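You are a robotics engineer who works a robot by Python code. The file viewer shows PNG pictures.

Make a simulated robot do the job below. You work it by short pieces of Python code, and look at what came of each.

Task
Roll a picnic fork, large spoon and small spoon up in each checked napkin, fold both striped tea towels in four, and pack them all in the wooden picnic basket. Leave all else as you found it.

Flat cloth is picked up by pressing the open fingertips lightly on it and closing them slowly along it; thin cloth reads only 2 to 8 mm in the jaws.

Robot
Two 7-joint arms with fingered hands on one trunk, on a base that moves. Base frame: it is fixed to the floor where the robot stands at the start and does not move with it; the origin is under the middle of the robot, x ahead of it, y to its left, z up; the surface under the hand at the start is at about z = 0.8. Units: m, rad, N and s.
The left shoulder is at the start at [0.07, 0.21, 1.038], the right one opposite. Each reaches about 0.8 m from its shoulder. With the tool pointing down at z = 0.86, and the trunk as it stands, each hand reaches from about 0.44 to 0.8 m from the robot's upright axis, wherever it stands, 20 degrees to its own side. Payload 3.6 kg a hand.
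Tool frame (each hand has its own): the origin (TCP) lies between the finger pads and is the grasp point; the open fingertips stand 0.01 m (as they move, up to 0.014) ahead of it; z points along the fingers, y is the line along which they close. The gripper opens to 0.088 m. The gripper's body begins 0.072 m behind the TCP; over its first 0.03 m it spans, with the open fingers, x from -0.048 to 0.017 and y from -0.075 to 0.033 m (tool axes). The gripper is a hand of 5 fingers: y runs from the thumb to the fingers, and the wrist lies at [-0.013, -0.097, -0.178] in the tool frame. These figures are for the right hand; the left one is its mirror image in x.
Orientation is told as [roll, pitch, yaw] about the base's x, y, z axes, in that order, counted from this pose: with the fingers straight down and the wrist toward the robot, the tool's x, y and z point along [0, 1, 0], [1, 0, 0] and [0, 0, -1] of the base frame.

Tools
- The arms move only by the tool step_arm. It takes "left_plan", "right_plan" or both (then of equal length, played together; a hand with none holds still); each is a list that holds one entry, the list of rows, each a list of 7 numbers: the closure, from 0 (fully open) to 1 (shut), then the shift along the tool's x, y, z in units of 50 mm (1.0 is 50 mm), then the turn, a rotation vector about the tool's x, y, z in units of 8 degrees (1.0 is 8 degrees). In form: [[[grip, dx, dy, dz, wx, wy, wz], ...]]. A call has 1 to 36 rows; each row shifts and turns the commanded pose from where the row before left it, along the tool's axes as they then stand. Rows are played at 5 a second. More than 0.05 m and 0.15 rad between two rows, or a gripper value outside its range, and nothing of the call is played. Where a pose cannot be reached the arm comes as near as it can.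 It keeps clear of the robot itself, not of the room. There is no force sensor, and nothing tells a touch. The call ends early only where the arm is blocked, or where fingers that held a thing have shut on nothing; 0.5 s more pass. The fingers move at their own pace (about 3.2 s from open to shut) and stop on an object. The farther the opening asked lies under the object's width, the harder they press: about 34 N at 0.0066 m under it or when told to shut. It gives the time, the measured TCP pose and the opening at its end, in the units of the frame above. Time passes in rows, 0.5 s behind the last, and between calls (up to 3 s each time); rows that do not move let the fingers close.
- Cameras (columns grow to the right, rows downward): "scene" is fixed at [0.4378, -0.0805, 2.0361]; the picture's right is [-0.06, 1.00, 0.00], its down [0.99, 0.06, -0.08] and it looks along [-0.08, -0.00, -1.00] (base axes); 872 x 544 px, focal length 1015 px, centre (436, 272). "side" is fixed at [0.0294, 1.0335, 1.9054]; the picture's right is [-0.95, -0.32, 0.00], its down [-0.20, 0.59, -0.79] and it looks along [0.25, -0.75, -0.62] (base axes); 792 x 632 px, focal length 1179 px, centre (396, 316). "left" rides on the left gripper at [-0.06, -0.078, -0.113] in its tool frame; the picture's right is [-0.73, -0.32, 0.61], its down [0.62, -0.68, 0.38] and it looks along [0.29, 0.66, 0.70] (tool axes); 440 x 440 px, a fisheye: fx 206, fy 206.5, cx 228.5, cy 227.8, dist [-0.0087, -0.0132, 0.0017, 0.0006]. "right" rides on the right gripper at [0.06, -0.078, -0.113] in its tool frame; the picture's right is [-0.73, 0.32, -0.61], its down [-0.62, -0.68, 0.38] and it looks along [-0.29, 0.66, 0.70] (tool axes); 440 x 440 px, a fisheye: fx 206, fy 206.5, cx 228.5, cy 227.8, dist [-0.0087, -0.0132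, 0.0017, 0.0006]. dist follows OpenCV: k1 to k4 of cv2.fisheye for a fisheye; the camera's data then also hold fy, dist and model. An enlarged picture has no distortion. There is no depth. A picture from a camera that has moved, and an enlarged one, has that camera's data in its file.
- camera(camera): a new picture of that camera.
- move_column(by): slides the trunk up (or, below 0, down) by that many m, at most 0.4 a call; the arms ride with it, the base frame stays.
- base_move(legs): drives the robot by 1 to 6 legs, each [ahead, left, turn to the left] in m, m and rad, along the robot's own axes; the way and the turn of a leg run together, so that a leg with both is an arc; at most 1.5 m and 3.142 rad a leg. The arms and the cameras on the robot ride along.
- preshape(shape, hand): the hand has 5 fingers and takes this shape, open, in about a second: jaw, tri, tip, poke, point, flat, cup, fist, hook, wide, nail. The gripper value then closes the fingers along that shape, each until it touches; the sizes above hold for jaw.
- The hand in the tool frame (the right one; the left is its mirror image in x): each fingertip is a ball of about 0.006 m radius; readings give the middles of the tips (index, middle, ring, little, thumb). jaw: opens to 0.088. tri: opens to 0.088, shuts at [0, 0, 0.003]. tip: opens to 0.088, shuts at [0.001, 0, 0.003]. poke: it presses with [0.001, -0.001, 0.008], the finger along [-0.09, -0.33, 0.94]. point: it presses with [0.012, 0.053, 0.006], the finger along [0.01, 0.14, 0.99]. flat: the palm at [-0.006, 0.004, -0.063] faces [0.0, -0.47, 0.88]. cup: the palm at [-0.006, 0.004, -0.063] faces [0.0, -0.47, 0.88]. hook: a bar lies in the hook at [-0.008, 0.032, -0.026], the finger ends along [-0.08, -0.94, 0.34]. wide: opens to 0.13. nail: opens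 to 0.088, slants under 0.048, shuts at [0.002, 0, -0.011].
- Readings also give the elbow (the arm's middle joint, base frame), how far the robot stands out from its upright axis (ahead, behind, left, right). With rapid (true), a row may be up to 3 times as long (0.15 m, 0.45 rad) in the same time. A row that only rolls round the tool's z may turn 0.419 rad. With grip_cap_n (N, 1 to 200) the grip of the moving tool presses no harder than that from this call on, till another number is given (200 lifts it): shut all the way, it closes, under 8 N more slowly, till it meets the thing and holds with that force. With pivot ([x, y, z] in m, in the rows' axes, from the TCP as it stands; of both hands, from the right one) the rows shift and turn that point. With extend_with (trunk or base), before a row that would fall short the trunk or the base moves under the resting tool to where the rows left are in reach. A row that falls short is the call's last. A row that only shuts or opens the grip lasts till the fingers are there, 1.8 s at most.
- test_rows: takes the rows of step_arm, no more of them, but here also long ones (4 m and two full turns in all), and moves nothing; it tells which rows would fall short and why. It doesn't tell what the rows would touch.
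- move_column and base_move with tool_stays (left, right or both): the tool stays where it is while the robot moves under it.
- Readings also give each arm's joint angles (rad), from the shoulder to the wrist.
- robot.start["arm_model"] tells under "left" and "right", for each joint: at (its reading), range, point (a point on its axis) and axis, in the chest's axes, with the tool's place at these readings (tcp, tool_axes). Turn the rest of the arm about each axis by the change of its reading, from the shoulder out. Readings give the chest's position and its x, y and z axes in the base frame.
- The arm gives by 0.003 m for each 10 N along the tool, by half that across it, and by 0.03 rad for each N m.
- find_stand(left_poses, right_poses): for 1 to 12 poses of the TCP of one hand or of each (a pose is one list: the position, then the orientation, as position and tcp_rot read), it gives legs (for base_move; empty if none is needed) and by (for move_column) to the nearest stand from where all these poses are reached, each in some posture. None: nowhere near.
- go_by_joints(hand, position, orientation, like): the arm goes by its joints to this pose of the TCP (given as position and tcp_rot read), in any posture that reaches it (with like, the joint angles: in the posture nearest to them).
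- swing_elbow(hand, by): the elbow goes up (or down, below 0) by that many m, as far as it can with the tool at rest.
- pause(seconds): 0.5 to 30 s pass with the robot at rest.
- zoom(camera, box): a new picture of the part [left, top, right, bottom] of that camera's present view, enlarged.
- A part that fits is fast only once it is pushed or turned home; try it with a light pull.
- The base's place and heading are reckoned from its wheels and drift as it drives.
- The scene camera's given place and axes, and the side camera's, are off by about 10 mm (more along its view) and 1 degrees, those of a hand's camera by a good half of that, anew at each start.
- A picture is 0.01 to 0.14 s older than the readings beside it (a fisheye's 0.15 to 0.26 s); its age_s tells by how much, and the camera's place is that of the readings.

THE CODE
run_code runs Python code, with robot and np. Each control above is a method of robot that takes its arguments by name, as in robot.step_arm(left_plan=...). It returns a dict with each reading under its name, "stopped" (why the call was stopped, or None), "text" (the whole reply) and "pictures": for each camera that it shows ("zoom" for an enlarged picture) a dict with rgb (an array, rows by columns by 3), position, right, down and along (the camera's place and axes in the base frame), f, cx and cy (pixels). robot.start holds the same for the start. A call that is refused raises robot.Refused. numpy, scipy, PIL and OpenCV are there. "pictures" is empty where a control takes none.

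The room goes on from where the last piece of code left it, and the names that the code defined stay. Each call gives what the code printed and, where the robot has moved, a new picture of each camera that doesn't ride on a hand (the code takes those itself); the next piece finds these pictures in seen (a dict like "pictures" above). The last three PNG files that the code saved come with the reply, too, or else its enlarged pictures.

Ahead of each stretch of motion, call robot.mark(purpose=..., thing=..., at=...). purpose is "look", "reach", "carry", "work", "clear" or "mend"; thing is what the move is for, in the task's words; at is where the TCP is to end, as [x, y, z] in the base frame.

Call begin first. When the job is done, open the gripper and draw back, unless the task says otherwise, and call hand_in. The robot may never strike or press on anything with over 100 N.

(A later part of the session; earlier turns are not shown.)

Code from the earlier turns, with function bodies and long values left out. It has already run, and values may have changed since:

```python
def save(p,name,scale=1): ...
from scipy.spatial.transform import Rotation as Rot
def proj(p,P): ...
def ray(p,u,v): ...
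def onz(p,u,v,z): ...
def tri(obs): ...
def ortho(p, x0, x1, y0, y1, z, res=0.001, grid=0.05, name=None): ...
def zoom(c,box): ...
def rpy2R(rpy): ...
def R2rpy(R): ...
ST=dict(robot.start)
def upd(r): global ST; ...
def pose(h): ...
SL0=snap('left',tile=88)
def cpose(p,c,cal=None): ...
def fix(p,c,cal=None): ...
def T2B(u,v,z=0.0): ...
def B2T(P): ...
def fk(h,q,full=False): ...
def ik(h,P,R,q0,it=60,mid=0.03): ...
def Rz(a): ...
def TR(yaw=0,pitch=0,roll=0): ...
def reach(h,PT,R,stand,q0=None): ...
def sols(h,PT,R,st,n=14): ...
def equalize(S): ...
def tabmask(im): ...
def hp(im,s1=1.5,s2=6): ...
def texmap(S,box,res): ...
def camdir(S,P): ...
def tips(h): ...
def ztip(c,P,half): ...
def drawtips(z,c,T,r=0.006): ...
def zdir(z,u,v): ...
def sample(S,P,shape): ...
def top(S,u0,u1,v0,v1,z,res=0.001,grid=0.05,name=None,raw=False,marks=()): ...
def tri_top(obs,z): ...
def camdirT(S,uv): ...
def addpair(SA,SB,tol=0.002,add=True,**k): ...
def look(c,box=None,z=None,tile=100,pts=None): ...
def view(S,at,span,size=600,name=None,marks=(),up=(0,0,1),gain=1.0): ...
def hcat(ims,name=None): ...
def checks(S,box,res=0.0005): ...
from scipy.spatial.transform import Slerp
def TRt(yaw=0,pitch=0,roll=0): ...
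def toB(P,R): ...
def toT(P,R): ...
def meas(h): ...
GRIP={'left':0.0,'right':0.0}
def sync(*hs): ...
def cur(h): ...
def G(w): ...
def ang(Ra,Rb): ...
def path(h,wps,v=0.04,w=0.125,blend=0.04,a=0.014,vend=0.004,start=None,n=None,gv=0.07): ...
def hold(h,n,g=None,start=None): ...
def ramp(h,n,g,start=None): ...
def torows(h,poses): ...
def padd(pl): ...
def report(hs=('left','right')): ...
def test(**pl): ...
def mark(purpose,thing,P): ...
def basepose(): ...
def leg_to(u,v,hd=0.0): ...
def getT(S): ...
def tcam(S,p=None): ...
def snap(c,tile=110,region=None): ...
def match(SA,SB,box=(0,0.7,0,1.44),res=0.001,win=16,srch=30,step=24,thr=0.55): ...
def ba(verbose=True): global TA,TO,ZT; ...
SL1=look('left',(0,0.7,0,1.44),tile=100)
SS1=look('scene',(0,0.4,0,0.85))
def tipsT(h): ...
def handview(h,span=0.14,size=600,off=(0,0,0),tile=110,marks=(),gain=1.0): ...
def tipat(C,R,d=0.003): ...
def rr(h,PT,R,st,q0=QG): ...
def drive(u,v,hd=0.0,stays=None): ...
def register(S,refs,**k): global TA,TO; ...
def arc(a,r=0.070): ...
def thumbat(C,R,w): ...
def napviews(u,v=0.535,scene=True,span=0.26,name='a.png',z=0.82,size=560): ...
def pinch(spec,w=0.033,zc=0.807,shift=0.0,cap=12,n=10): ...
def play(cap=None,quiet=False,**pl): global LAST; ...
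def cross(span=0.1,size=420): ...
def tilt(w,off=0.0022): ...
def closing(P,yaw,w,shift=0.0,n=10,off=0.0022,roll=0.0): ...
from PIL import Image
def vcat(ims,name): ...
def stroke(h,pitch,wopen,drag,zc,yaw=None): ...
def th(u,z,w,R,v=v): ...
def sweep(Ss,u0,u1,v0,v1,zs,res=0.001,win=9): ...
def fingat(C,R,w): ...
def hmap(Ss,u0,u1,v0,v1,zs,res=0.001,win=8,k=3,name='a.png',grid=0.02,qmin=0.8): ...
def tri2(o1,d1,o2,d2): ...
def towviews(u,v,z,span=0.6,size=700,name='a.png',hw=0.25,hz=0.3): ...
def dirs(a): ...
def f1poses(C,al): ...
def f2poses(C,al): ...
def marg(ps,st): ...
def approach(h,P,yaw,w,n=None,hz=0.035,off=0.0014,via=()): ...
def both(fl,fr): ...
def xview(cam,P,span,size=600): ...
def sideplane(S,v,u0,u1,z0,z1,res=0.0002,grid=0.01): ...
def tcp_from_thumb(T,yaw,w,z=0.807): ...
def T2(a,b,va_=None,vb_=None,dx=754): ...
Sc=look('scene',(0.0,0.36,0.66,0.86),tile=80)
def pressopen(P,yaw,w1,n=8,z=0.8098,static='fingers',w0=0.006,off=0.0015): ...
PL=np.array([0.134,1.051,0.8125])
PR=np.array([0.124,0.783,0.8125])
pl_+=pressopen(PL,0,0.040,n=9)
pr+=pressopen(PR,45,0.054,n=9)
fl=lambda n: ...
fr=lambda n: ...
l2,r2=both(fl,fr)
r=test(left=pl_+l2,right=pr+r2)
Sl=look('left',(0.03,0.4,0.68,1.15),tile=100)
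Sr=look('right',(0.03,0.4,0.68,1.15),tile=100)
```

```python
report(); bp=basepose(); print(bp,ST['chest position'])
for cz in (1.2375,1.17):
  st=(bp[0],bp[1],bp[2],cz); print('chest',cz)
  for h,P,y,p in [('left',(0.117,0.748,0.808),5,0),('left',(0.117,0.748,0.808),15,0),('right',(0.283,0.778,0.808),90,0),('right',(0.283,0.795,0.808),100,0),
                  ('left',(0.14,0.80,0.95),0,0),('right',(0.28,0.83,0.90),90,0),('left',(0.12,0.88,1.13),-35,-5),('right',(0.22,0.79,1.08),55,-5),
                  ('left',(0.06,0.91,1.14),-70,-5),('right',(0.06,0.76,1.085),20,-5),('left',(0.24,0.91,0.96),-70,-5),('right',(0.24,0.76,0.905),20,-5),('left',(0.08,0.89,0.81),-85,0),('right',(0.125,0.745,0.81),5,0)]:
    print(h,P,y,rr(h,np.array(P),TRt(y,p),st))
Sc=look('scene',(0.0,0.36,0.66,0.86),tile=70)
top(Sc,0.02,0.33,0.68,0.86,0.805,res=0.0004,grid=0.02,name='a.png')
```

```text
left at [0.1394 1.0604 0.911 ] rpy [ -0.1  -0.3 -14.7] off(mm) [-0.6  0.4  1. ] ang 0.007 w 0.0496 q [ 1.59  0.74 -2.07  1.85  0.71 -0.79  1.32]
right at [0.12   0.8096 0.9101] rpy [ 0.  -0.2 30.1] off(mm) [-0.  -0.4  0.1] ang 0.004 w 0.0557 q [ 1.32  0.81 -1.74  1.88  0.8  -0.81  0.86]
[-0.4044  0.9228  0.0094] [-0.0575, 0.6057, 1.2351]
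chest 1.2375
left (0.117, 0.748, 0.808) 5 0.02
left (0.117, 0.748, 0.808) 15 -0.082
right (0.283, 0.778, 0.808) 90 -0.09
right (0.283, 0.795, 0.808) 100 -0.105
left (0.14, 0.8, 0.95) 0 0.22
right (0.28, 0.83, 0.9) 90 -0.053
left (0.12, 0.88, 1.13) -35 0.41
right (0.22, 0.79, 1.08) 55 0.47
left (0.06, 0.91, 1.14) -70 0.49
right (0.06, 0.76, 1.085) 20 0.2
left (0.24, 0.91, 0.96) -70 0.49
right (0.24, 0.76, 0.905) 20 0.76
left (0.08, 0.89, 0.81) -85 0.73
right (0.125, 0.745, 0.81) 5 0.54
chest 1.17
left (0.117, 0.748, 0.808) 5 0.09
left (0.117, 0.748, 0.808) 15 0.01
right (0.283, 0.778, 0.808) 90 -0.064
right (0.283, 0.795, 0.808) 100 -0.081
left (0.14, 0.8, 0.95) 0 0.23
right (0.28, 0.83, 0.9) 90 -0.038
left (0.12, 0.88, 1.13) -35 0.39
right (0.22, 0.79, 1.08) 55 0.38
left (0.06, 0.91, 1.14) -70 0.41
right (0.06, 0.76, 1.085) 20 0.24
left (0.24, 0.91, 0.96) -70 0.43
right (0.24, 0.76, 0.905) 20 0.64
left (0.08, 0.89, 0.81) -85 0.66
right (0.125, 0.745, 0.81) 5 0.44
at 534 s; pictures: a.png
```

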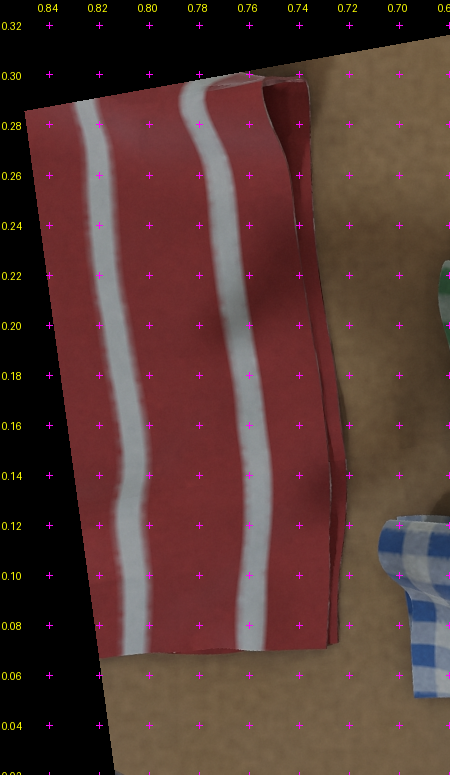

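```python
seq=[('left',(0.117,0.748,0.808),5,0),('left',(0.142,0.75,0.808),5,-4),('right',(0.28,0.785,0.808),90,0),('right',(0.28,0.81,0.808),90,-4),
     ('right',(0.28,0.83,0.95),85,0),('left',(0.11,0.91,1.14),-70,-5),('right',(0.11,0.76,1.085),22,-5),('left',(0.29,0.91,0.96),-70,-5),('right',(0.29,0.76,0.905),20,-5),('left',(0.13,0.89,0.81),-85,0),('right',(0.165,0.745,0.81),10,0)]
best=[]
for bu in (-0.34,-0.36,-0.38):
  for bv in (0.68,0.75,0.82):
    for hd in (0,12):
      for cz in (1.12,1.18):
        m=[float(rr(h,np.array(P),TRt(y,p),(bu,bv,np.radians(hd),cz))) for h,P,y,p in seq]; best.append((min(m),bu,bv,hd,cz,m))
best.sort(reverse=True)
for b in best[:12]: print(b)
print([b for b in best if b[3]==0][:4])
Image.new('RGB',(8,8)).save('a.png')
```

```text
(0.17, -0.34, 0.75, 12, 1.12, [0.19, 0.17, 0.39, 0.41, 0.32, 0.22, 0.23, 0.18, 0.4, 0.45, 0.19])
(0.15, -0.34, 0.75, 12, 1.18, [0.16, 0.15, 0.43, 0.44, 0.39, 0.3, 0.19, 0.24, 0.45, 0.5, 0.21])
(0.14, -0.34, 0.82, 12, 1.12, [0.16, 0.14, 0.37, 0.39, 0.31, 0.28, 0.17, 0.25, 0.44, 0.5, 0.23])
(0.14, -0.34, 0.82, 0, 1.12, [0.16, 0.14, 0.25, 0.26, 0.23, 0.28, 0.29, 0.35, 0.48, 0.59, 0.28])
(0.13, -0.36, 0.82, 12, 1.12, [0.17, 0.16, 0.32, 0.33, 0.27, 0.27, 0.19, 0.13, 0.47, 0.47, 0.26])
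(0.12, -0.34, 0.68, 12, 1.18, [0.17, 0.17, 0.42, 0.31, 0.38, 0.22, 0.27, 0.12, 0.42, 0.43, 0.19])
(0.08, -0.34, 0.82, 12, 1.18, [0.13, 0.12, 0.4, 0.41, 0.37, 0.36, 0.08, 0.31, 0.51, 0.56, 0.28])
(0.07, -0.34, 0.68, 12, 1.12, [0.19, 0.18, 0.4, 0.41, 0.31, 0.14, 0.26, 0.07, 0.37, 0.38, 0.19])
(-0.003, -0.36, 0.82, 12, 1.18, [0.15, 0.14, 0.34, 0.34, 0.33, 0.35, 0.15, -0.003, 0.54, 0.52, 0.32])
(-0.003, -0.36, 0.75, 12, 1.12, [0.2, 0.19, 0.34, 0.36, 0.28, 0.21, 0.24, -0.003, 0.42, 0.42, 0.22])
(-0.004, -0.34, 0.75, 0, 1.12, [0.15, 0.13, 0.24, -0.004, 0.21, 0.2, 0.31, 0.28, 0.45, 0.54, 0.25])
(-0.006, -0.36, 0.75, 12, 1.18, [0.18, 0.17, 0.36, 0.35, 0.34, 0.29, 0.24, -0.006, 0.49, 0.47, 0.25])
[(0.14, -0.34, 0.82, 0, 1.12, [0.16, 0.14, 0.25, 0.26, 0.23, 0.28, 0.29, 0.35, 0.48, 0.59, 0.28]), (-0.004, -0.34, 0.75, 0, 1.12, [0.15, 0.13, 0.24, -0.004, 0.21, 0.2, 0.31, 0.28, 0.45, 0.54, 0.25]), (-0.007, -0.34, 0.82, 0, 1.18, [0.12, 0.11, 0.16, -0.007, 0.28, 0.36, 0.25, 0.41, 0.55, 0.66, 0.32]), (-0.011, -0.36, 0.82, 0, 1.12, [0.17, 0.15, -0.005, -0.011, 0.16, 0.27, 0.3, 0.31, 0.5, 0.56, 0.31])]
at 534 s; pictures: a.png
```

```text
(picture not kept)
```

```python
mark('reach','red striped tea towel',(0.2,0.77,0.86))
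drive(-0.342,0.805,0.0)
r=upd(robot.move_column(by=-0.113,tool_stays='both')); sync(); print(r['stopped'],ST['chest position'],ST['time_s'])
Sl=look('left',(0.0,0.5,0.6,1.3),tile=130); Sr=look('right',(0.0,0.5,0.5,1.1),tile=130)
try: register(Sl,[SL1,SL0,SS1],srch=15)
except Exception as e: print('reg',e)
sync(); report(); print(basepose())
Sl=look('left',(0.03,0.36,0.68,0.9),tile=90); Sr=look('right',(0.03,0.36,0.68,0.9),tile=90)
hcat([top(Sl,0.02,0.35,0.68,0.90,0.805,res=0.0005,grid=0.02),top(Sr,0.02,0.35,0.68,0.90,0.805,res=0.0005,grid=0.02)],'a.png')
```

```text
drive None [-0.3387  0.8001 -0.0056] 535.7
None [-0.009, 0.4802, 1.1207] 537.9
left left 65 62 shift [ 0.0005 -0.0005] sd [0.0003 0.0011] score 0.75
left left 92 92 shift [-0.0007 -0.0007] sd [0.0003 0.0009] score 0.77
left scene 15 15 shift [-0.0011 -0.0023] sd [0.0002 0.0005] score 0.71
registered: shift [-0.0003 -0.0008] turn -0.0009 n 169
left at [0.2038 0.9353 0.9116] rpy [ -0.1  -0.4 -15.4] off(mm) [0. 0. 0.] ang 0.000 w 0.0496 q [ 1.86  0.8  -2.03  1.96  1.04 -0.9   1.15]
right at [0.1806 0.6844 0.9112] rpy [-0.  -0.2 29.5] off(mm) [0. 0. 0.] ang 0.000 w 0.0557 q [ 1.57  0.86 -1.67  2.    1.09 -0.97  0.78]
[-0.3389  0.8    -0.0065]
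at 538 s; pictures: scene, side, a.png
```

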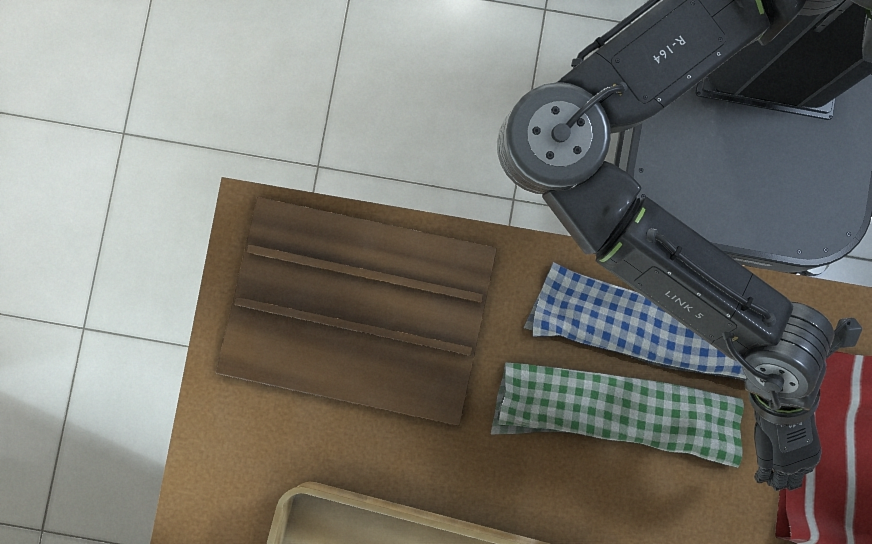

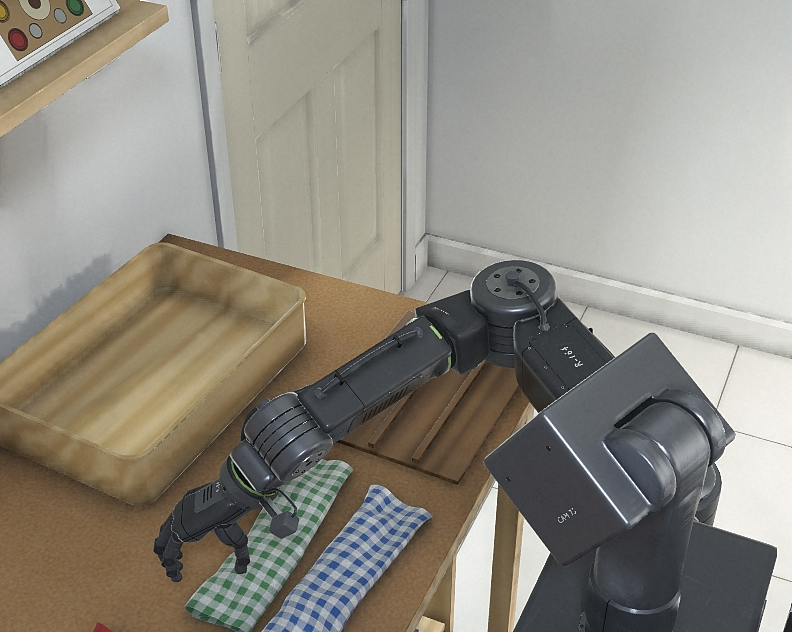

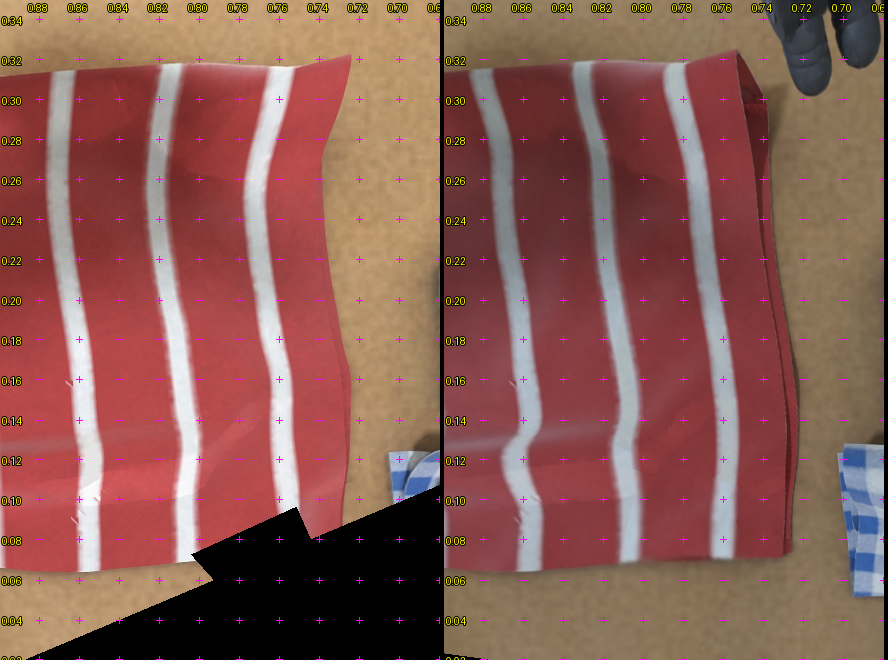

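```python
WL,WR=0.051,0.054; YL,YR=2,98
PL=tcp_from_thumb((0.082,0.746),YL,WL,0.8078); PR=tcp_from_thumb((0.284,0.754),YR,WR,0.8078)
print(PL,PR)
fl=lambda n:approach('left',PL,YL,WL,n,hz=0.04,off=0.0015,via=[((0.12,0.84,0.895),TRt(-5,0),G(WL))])
fr=lambda n:approach('right',PR,YR,WR,n,hz=0.05,off=0.0015,via=[((0.27,0.75,0.90),TRt(75,0),G(WR))])
al,ar=both(fl,fr)
cl=closing(PL,YL,WL,shift=0.021,n=12,off=0.0015); cr=closing(PR,YR,WR,shift=0.022,n=12,off=0.0015)
r=test(left=al+cl,right=ar+cr)
if 'every row' in r['text']:
    mark('reach','red striped tea towel',(0.2,0.78,0.808))
    try: play(left=al,right=ar,cap=14)
    except RuntimeError: pass
    vl,_=handview('left',span=0.14,size=600); vr,_=handview('right',span=0.14,size=600)
    hcat([vl,vr],'a.png'); print(tipsT('left').round(4),tipsT('right').round(4))
```

```text
[0.1135 0.7471 0.8078] [0.2794 0.7867 0.8078]
test n=30: every row is in reach
left fingertips at the last pose, as now bent (base frame): [[0.483, 0.368, 0.805], [0.484, 0.383, 0.806], [0.484, 0.396, 0.809], [0.487, 0.409, 0.819], [0.42, 0.377, 0.802]]
right fingertips at the last pose, as now bent (base frame): [[0.595, 0.454, 0.805], [0.61, 0.454, 0.806], [0.623, 0.454, 0.809], [0.636, 0.455, 0.82], [0.602, 0.385, 0.802]]
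left at [0.1126 0.7467 0.8115] rpy [ 0.2 -1.   1.8] off(mm) [-0.9 -0.4  3.7] ang 0.009 w 0.0496 q [ 1.69  0.06 -2.12  1.87  0.85 -1.29  2.12]
right at [0.2809 0.7876 0.8108] rpy [-0.1 -1.1 97.8] off(mm) [1.5 0.9 3. ] ang 0.005 w 0.0535 q [ 1.31 -0.03 -1.38  0.3   1.98 -1.31 -1.54]
[[0.1449 0.7424 0.8077]
 [0.143  0.7571 0.809 ]
 [0.1444 0.7711 0.8121]
 [0.1449 0.7832 0.8221]
 [0.0816 0.746  0.8081]] [[0.2719 0.8198 0.8083]
 [0.2868 0.8222 0.8095]
 [0.2988 0.8242 0.8114]
 [0.3113 0.8243 0.8208]
 [0.2865 0.754  0.8079]]
at 542 s; pictures: scene, side, a.png
```

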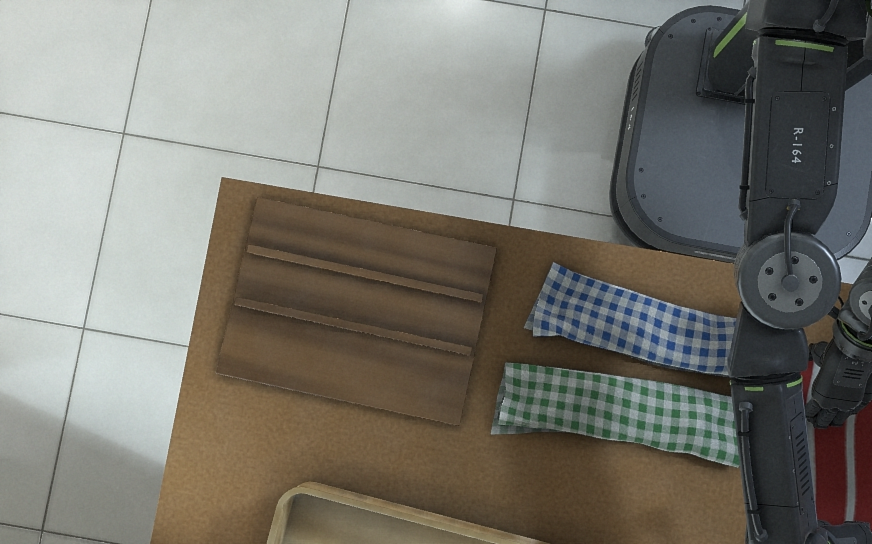

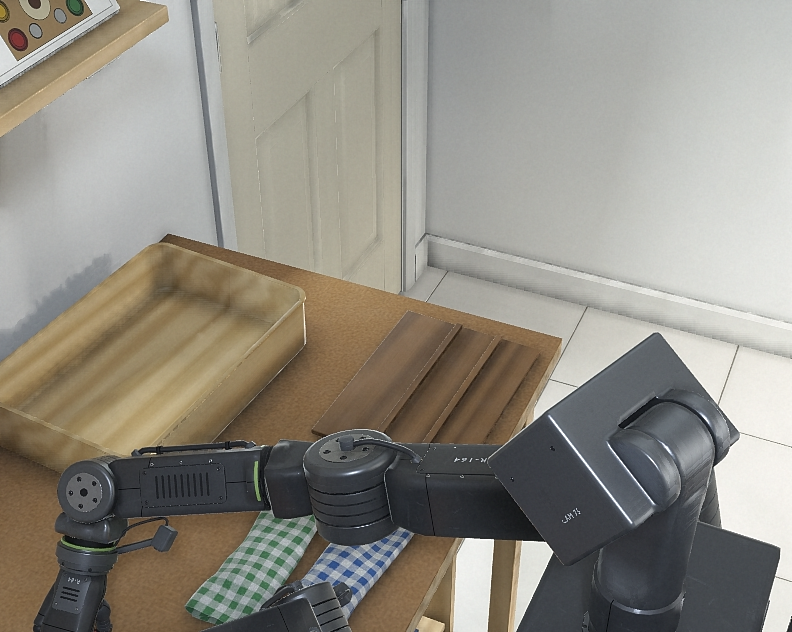

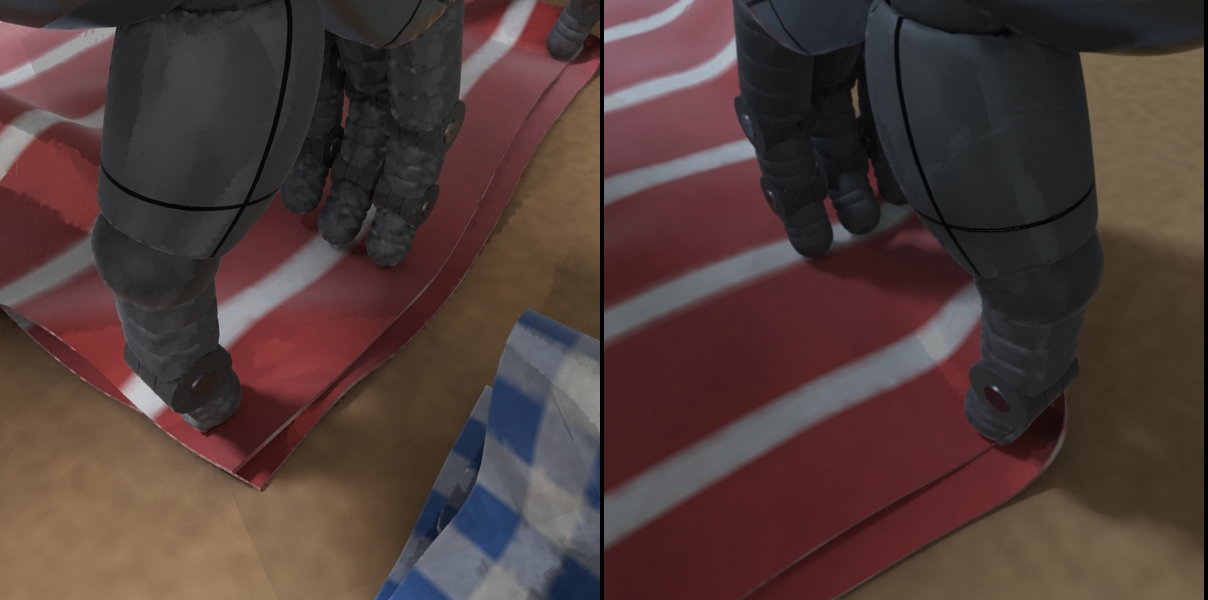

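```python
try: play(left=cl,right=cr,cap=14)
except RuntimeError: pass
vl,_=handview('left',span=0.14,size=600); vr,_=handview('right',span=0.14,size=600)
hcat([vl,vr],'a.png'); print(tipsT('left').round(4),tipsT('right').round(4))
hcat([xview('right',meas('left')[0],0.16),xview('left',meas('right')[0],0.16)],'b.png')
```

```text
left at [0.1322 0.7472 0.8106] rpy [-0.  -4.3  1.9] off(mm) [-2.3 -0.6  2.8] ang 0.001 w 0.0098 q [ 1.68  0.06 -2.14  1.83  0.8  -1.29  2.12]
right at [0.2767 0.8071 0.8096] rpy [-0.2 -4.2 97.9] off(mm) [ 0.4 -1.3  1.8] ang 0.004 w 0.0106 q [ 1.31 -0.08 -1.4   0.22  2.07 -1.3  -1.59]
[[0.1438 0.7429 0.8082]
 [0.142  0.7564 0.8084]
 [0.1398 0.7702 0.8111]
 [0.1384 0.7836 0.8211]
 [0.127  0.746  0.8104]] [[0.2703 0.8149 0.8086]
 [0.2844 0.8212 0.8076]
 [0.2986 0.8182 0.8103]
 [0.3109 0.8201 0.8208]
 [0.2748 0.8013 0.8088]]
at 546 s; pictures: scene, side, a.png, b.png
```

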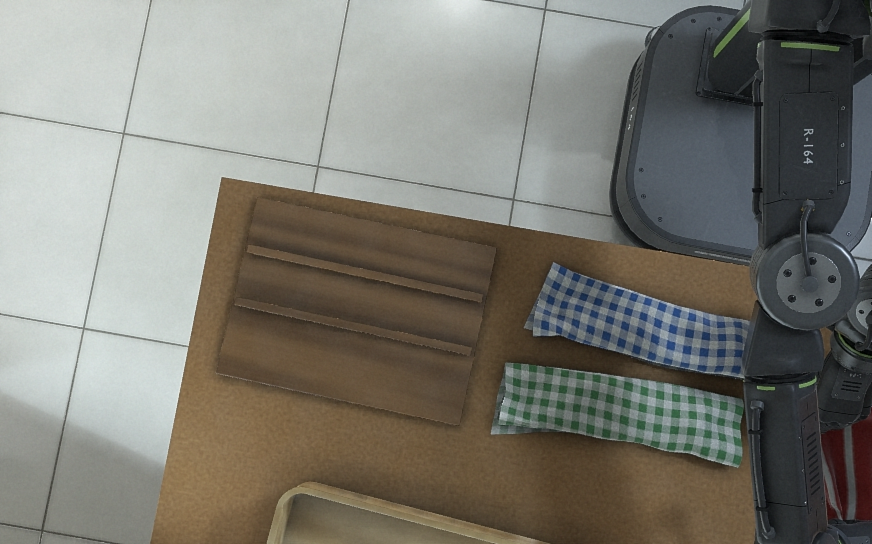

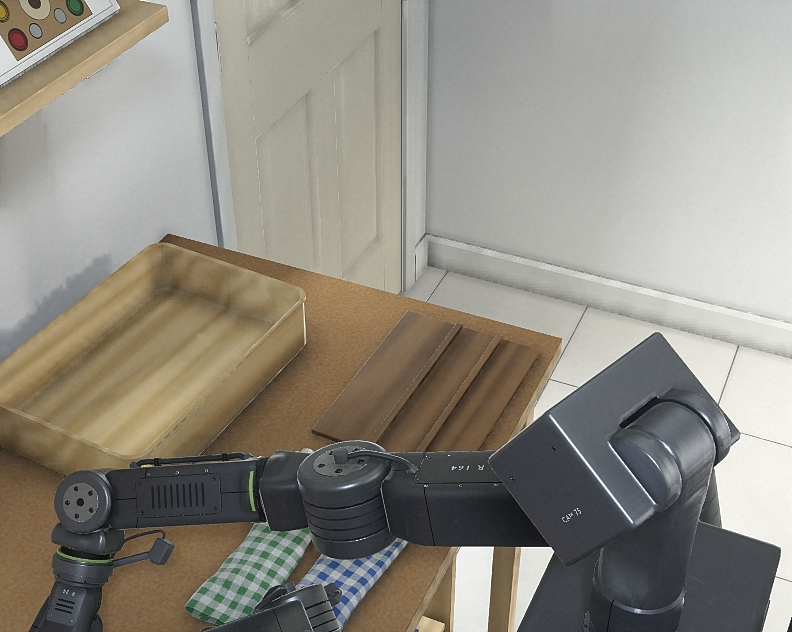

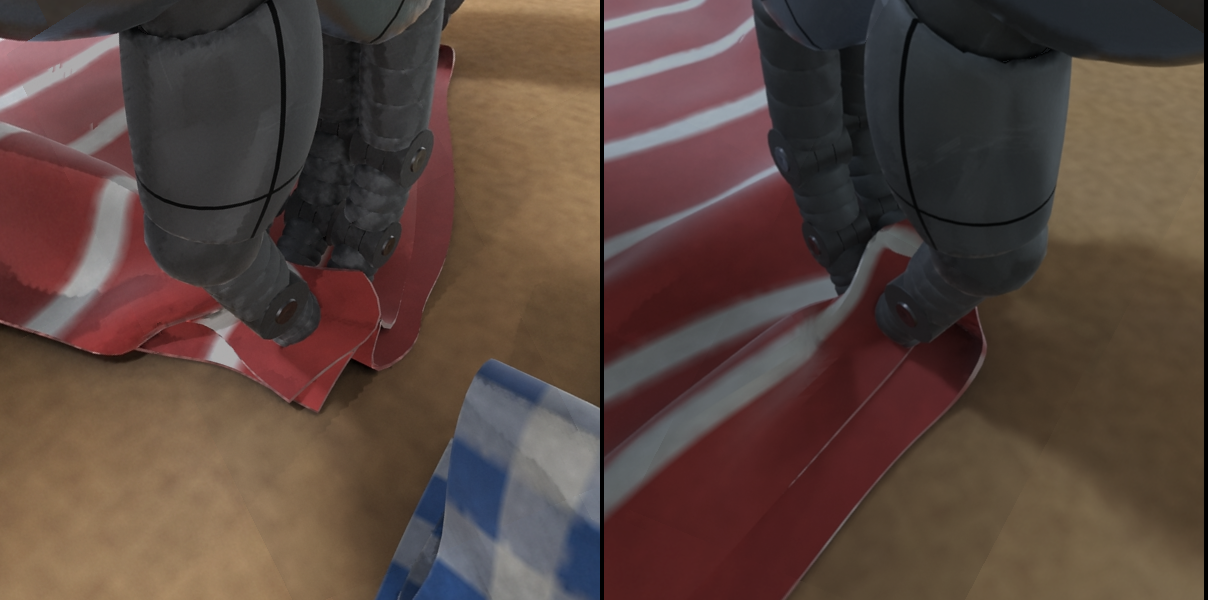

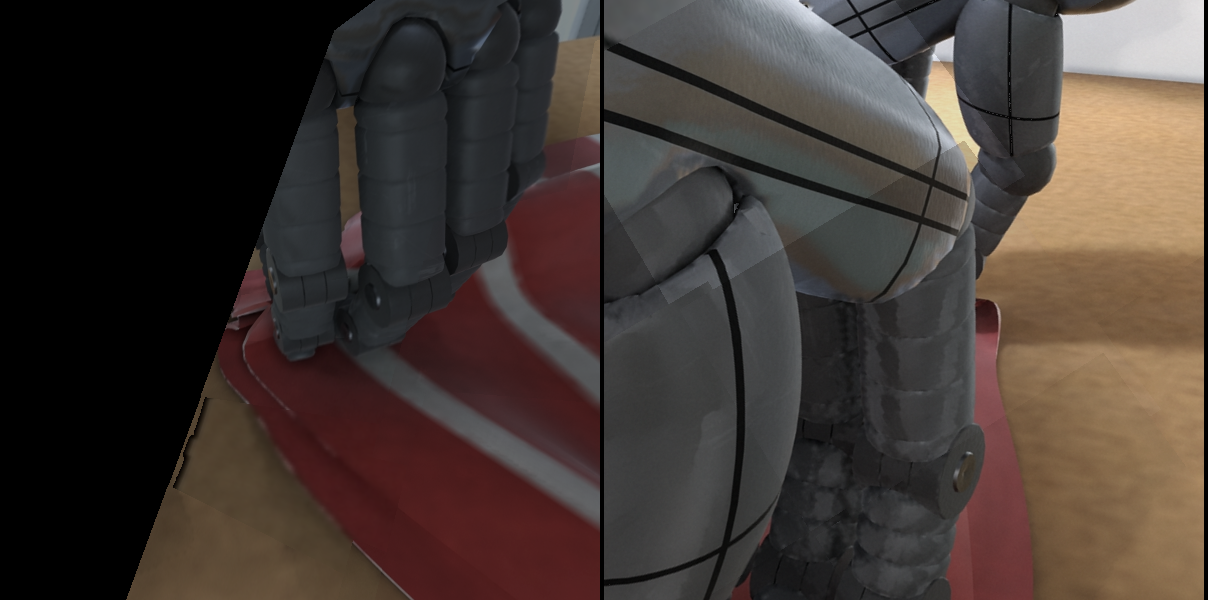

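```python
mark('work','red striped tea towel',(0.11,0.84,1.11))
fl=lambda n: path('left',[((0.131,0.752,0.835),TRt(1,-4),1.0,0.01),((0.126,0.80,0.925),TRt(-8,-4),1.0,0.025)],n=n,vend=0.01)
fr=lambda n: path('right',[((0.276,0.808,0.825),TRt(96,-4),1.0,0.008),((0.272,0.815,0.885),TRt(88,-4),1.0,0.02)],n=n,vend=0.01)
pl_,pr=both(fl,fr)
r=test(left=pl_,right=pr)
if 'every row' in r['text']:
    try: play(left=pl_,right=pr,cap=14)
    except RuntimeError: pass
vl,_=handview('left',span=0.26,size=650,off=(0.02,0,-0.03)); vr,_=handview('right',span=0.26,size=650,off=(-0.03,0,-0.02))
hcat([vl,vr],'a.png')
```

```text
test n=8: every row is in reach
left fingertips at the last pose, as now bent (base frame): [[0.459, 0.42, 0.922], [0.461, 0.434, 0.922], [0.463, 0.448, 0.923], [0.465, 0.461, 0.934], [0.444, 0.428, 0.924]]
right fingertips at the last pose, as now bent (base frame): [[0.594, 0.436, 0.882], [0.608, 0.437, 0.881], [0.621, 0.431, 0.884], [0.634, 0.429, 0.894], [0.594, 0.422, 0.883]]
left at [0.1251 0.8003 0.9241] rpy [-0.  -3.9 -7.9] off(mm) [-0.9  0.3 -0.9] ang 0.003 w 0.0062 q [ 1.98  0.35 -2.06  2.14  0.95 -1.19  1.87]
right at [0.2727 0.815  0.8837] rpy [ 0.2 -4.2 88.1] off(mm) [ 0.7  0.  -1.3] ang 0.006 w 0.0062 q [ 1.39  0.22 -1.43  0.89  1.98 -1.11 -1.04]
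at 548 s; pictures: scene, side, a.png
```

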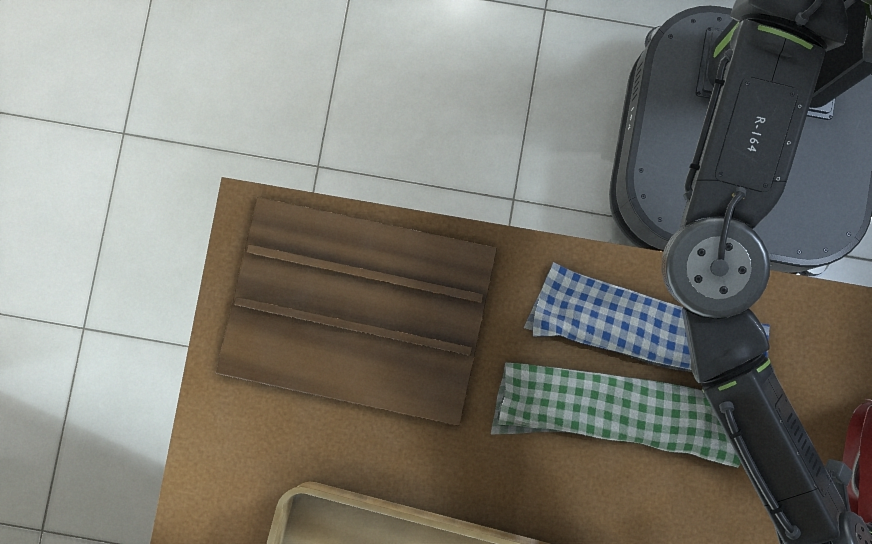

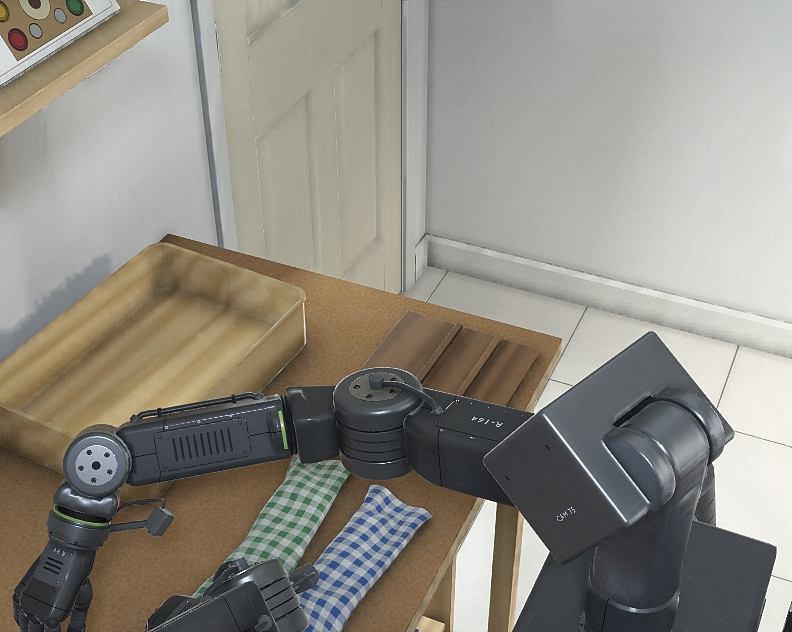

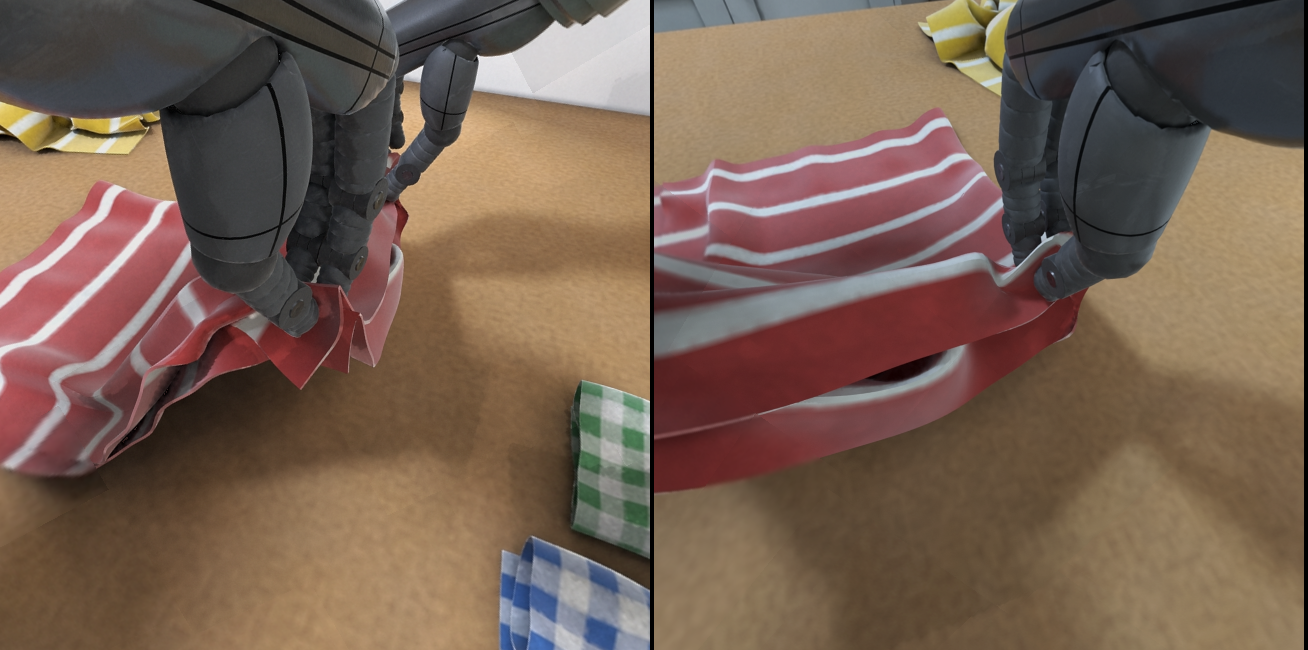

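```python
def pairpose(C,phi,zl,dz,yl,yr,pl=-5,pr_=-5,D=0.148):
    d=dirs(180+phi)[0]*D/2; C=np.array([C[0],C[1],0.0])
    return (C+d+[0,0,zl],TRt(yl,pl),1.0),(C-d+[0,0,zl-dz],TRt(yr,pr_),1.0)
K=[pairpose((0.195,0.86),-5,1.06,0.043,-15,80),pairpose((0.185,0.865),-25,1.14,0.045,-30,65),pairpose((0.15,0.85),-58,1.155,0.045,-55,42),pairpose((0.105,0.83),-90,1.15,0.045,-76,20)]
def pairpath(K,v=0.03,blend=0.03,n=None,**k):
    "both hands through matching waypoints, in step with each other"
    A=[cur('left')+(GRIP['left'],)]+[x[0] for x in K]; B=[cur('right')+(GRIP['right'],)]+[x[1] for x in K]
    L=[max(np.linalg.norm(X[i+1][0]-X[i][0]) for X in (A,B)) for i in range(len(K))]
    L=[max(L[i],max(ang(X[i][1],X[i+1][1]) for X in (A,B))*v/0.11) for i in range(len(K))]
    s=np.r_[0,np.cumsum(L)]; N=n or int(np.ceil(s[-1]/v))+3
    t=np.linspace(0,1,N+1)[1:]; e=min(0.45,3.0/N); vm=1/(1-e)
    x=np.where(t<e,vm*t*t/(2*e),np.where(t>1-e,1-vm*(1-t)**2/(2*e),vm*(t-e/2)))*s[-1]
    out=[]
    for X in (A,B):
        PP=np.array([k[0] for k in X]); sl=Slerp(s,Rot.from_matrix([k[1] for k in X])); lin=lambda t: np.array([np.interp(t,s,PP[:,j]) for j in range(3)])
        def pos(t):
            for i in range(1,len(X)-1):
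                b=min(blend,L[i-1]/2,L[i]/2)
                if abs(t-s[i])<b:
                    y=(t-s[i]+b)/(2*b); return (1-y)**2*lin(s[i]-b)+2*y*(1-y)*PP[i]+y*y*lin(s[i]+b)
            return lin(t)
        out.append([(pos(t),sl(min(t,s[-1])).as_matrix(),float(np.interp(t,s,[k[2] for k in X]))) for t in x])
    return out
pl_,pr=pairpath(K,v=0.028)
print(len(pl_),pl_[-1][0],pr[-1][0])
r=test(left=pl_,right=pr)
if 'every row' in r['text']:
    try: play(left=pl_,right=pr,cap=14)
    except RuntimeError: pass
Sl=look('left',(0.05,0.16,0.68,1.0),z=[0.8,0.9,1.0,1.1],tile=110); Sr=look('right',(0.05,0.16,0.68,1.0),z=[0.8,0.9,1.0,1.1],tile=110)
va=view(Sl,(0.105,0.85,0.93),0.5,750); vb=view(Sr,(0.105,0.85,0.93),0.5,750)
hcat([va,vb],'a.png')
```

```text
19 [0.105 0.904 1.15 ] [0.105 0.756 1.105]
test n=19: every row is in reach
left fingertips at the last pose, as now bent (base frame): [[0.436, 0.522, 1.147], [0.45, 0.526, 1.148], [0.463, 0.531, 1.15], [0.476, 0.533, 1.16], [0.438, 0.537, 1.148]]
right fingertips at the last pose, as now bent (base frame): [[0.432, 0.395, 1.101], [0.437, 0.379, 1.101], [0.435, 0.366, 1.103], [0.438, 0.353, 1.114], [0.421, 0.388, 1.102]]
left at [0.1044 0.9034 1.1496] rpy [ -0.1  -4.9 -75.9] off(mm) [-0.6 -0.6 -0.4] ang 0.002 w 0.0062 q [ 2.1   0.91 -1.6   1.85  2.23 -1.15 -0.34]
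right at [0.105  0.756  1.1031] rpy [ 0.  -5.2 19.9] off(mm) [ 0.  -0.  -1.9] ang 0.004 w 0.0062 q [ 2.23  0.67 -1.74  2.17  1.44 -1.2   1.24]
at 553 s; pictures: scene, side, a.png
```

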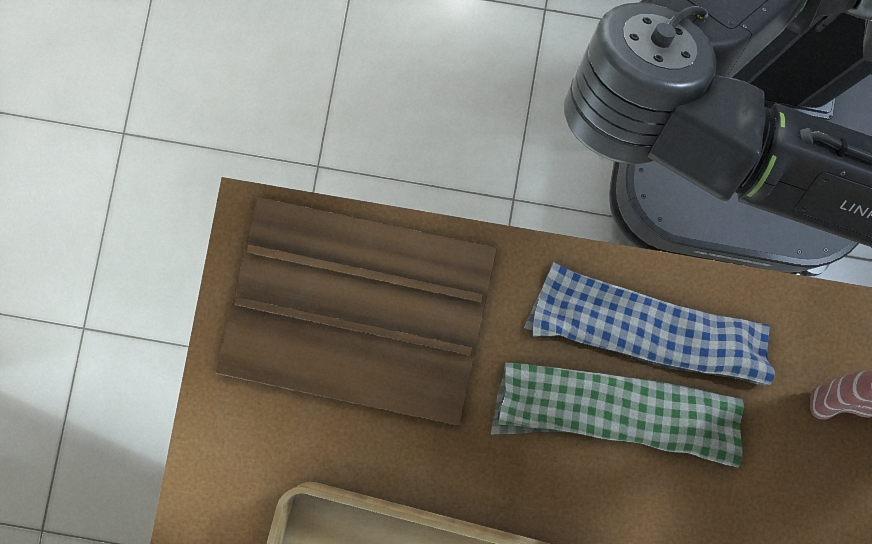

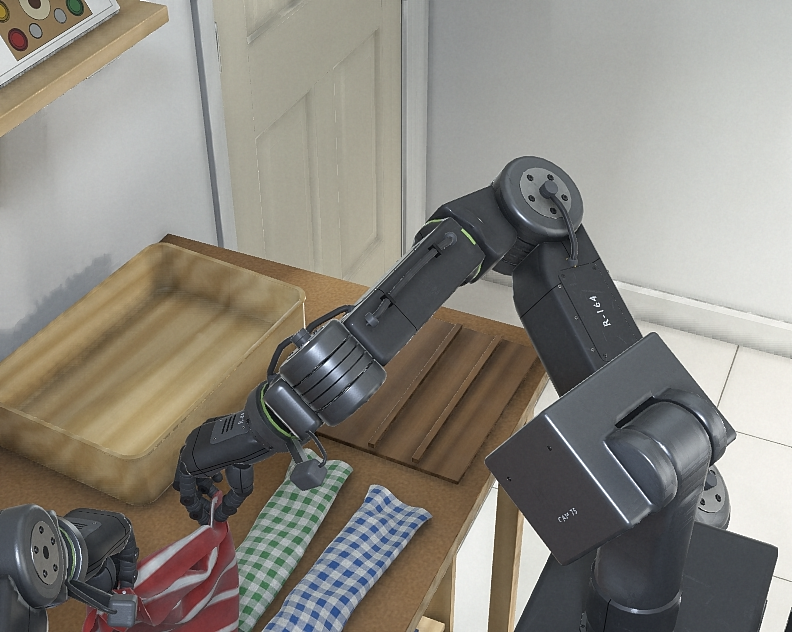

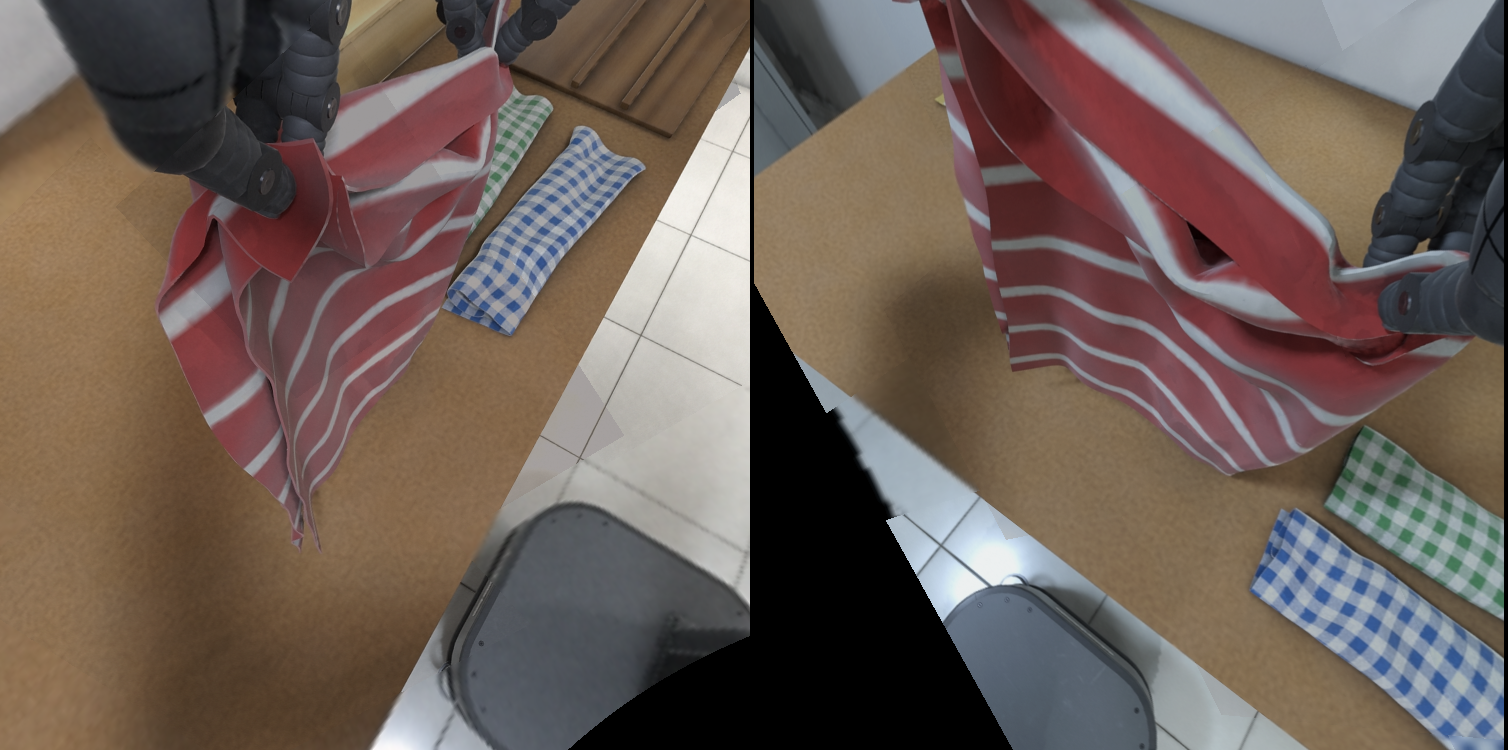

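```python
print(T2((320,550),(1012,372)))
Sc=look('scene',(0.05,0.2,0.7,0.86),z=[0.8,0.9],tile=60)
vc=view(Sc,(0.115,0.77,0.83),0.16,500,up=(1,0,0))
Sl=look('left',(0.05,0.16,0.7,1.0),z=[0.8,0.86],tile=70); Sr=look('right',(0.05,0.16,0.7,1.0),z=[0.8,0.86],tile=70)
va=view(Sl,(0.105,0.86,0.83),0.3,600); vb=view(Sr,(0.105,0.86,0.83),0.3,600)
hcat([va,vb,vc],'a.png')
```

```text
(array([0.0816, 0.957 , 0.8455]), np.float64(0.0025))
at 553 s; pictures: a.png
```

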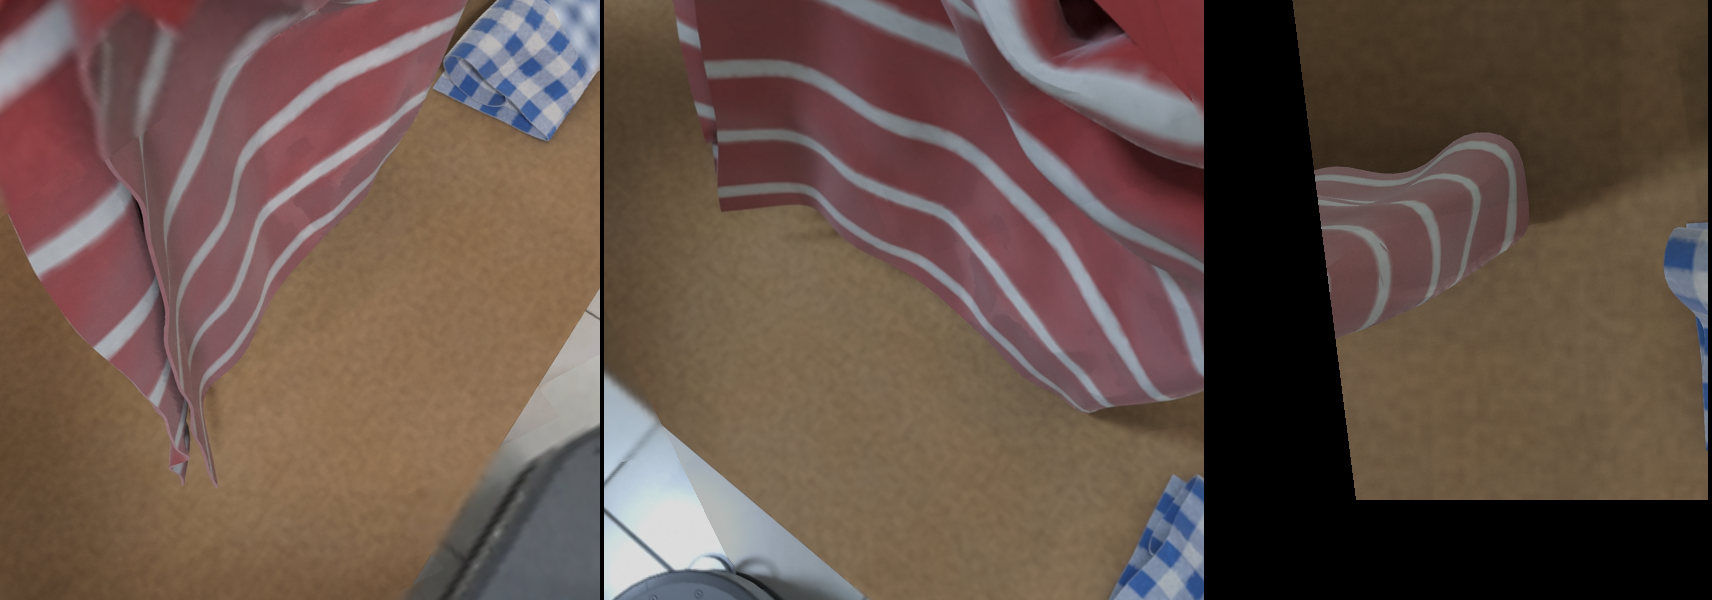

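```python
print(T2((1088,411),(320,222),va_=dict(vb,cx=vb['cx']+604),vb_=vc,dx=0))
def hp(PL,yl,pl,PR,yr,pr_,g=1.0): return (np.array(PL,float),TRt(yl,pl),g),(np.array(PR,float),TRt(yr,pr_),g)
K=[hp((0.122,0.902,1.124),-76,-5,(0.120,0.752,1.100),20,-5),hp((0.296,0.902,0.948),-76,-5,(0.296,0.752,0.922),20,-10)]
mark('work','red striped tea towel',(0.296,0.827,0.935))
pl_,pr=pairpath(K,v=0.022,blend=0.012)
r=test(left=pl_,right=pr)
if 'every row' in r['text']:
    try: play(left=pl_,right=pr,cap=14)
    except RuntimeError: pass
Sl=look('left',(0.05,0.36,0.68,1.02),tile=100); Sr=look('right',(0.05,0.36,0.68,1.02),tile=100)
hcat([top(Sl,0.03,0.38,0.68,1.04,0.804,res=0.0006),top(Sr,0.03,0.38,0.68,1.04,0.804,res=0.0006)],'a.png')
hcat([view(Sl,(0.25,0.86,0.85),0.36,650),view(Sr,(0.25,0.84,0.85),0.36,650)],'b.png')
```

```text
(array([0.1232, 0.7551, 0.8054]), np.float64(0.0003))
test n=16: every row is in reach
left fingertips at the last pose, as now bent (base frame): [[0.626, 0.5, 0.945], [0.639, 0.504, 0.945], [0.653, 0.51, 0.947], [0.666, 0.51, 0.957], [0.627, 0.514, 0.946]]
right fingertips at the last pose, as now bent (base frame): [[0.622, 0.369, 0.919], [0.628, 0.354, 0.92], [0.625, 0.34, 0.921], [0.627, 0.327, 0.932], [0.611, 0.362, 0.919]]
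left at [0.2948 0.9016 0.9464] rpy [ -0.1  -4.9 -75.9] off(mm) [-1.2 -0.4 -1.6] ang 0.002 w 0.0062 q [ 1.6   0.53 -1.65  1.07  2.2  -1.04 -0.96]
right at [0.2959 0.7517 0.921 ] rpy [-0.3 -9.8 20.1] off(mm) [-0.1 -0.3 -1. ] ang 0.006 w 0.0062 q [ 1.74  0.48 -1.94  1.58  0.96 -0.75  1.12]
at 557 s; pictures: scene, side, a.png, b.png
```

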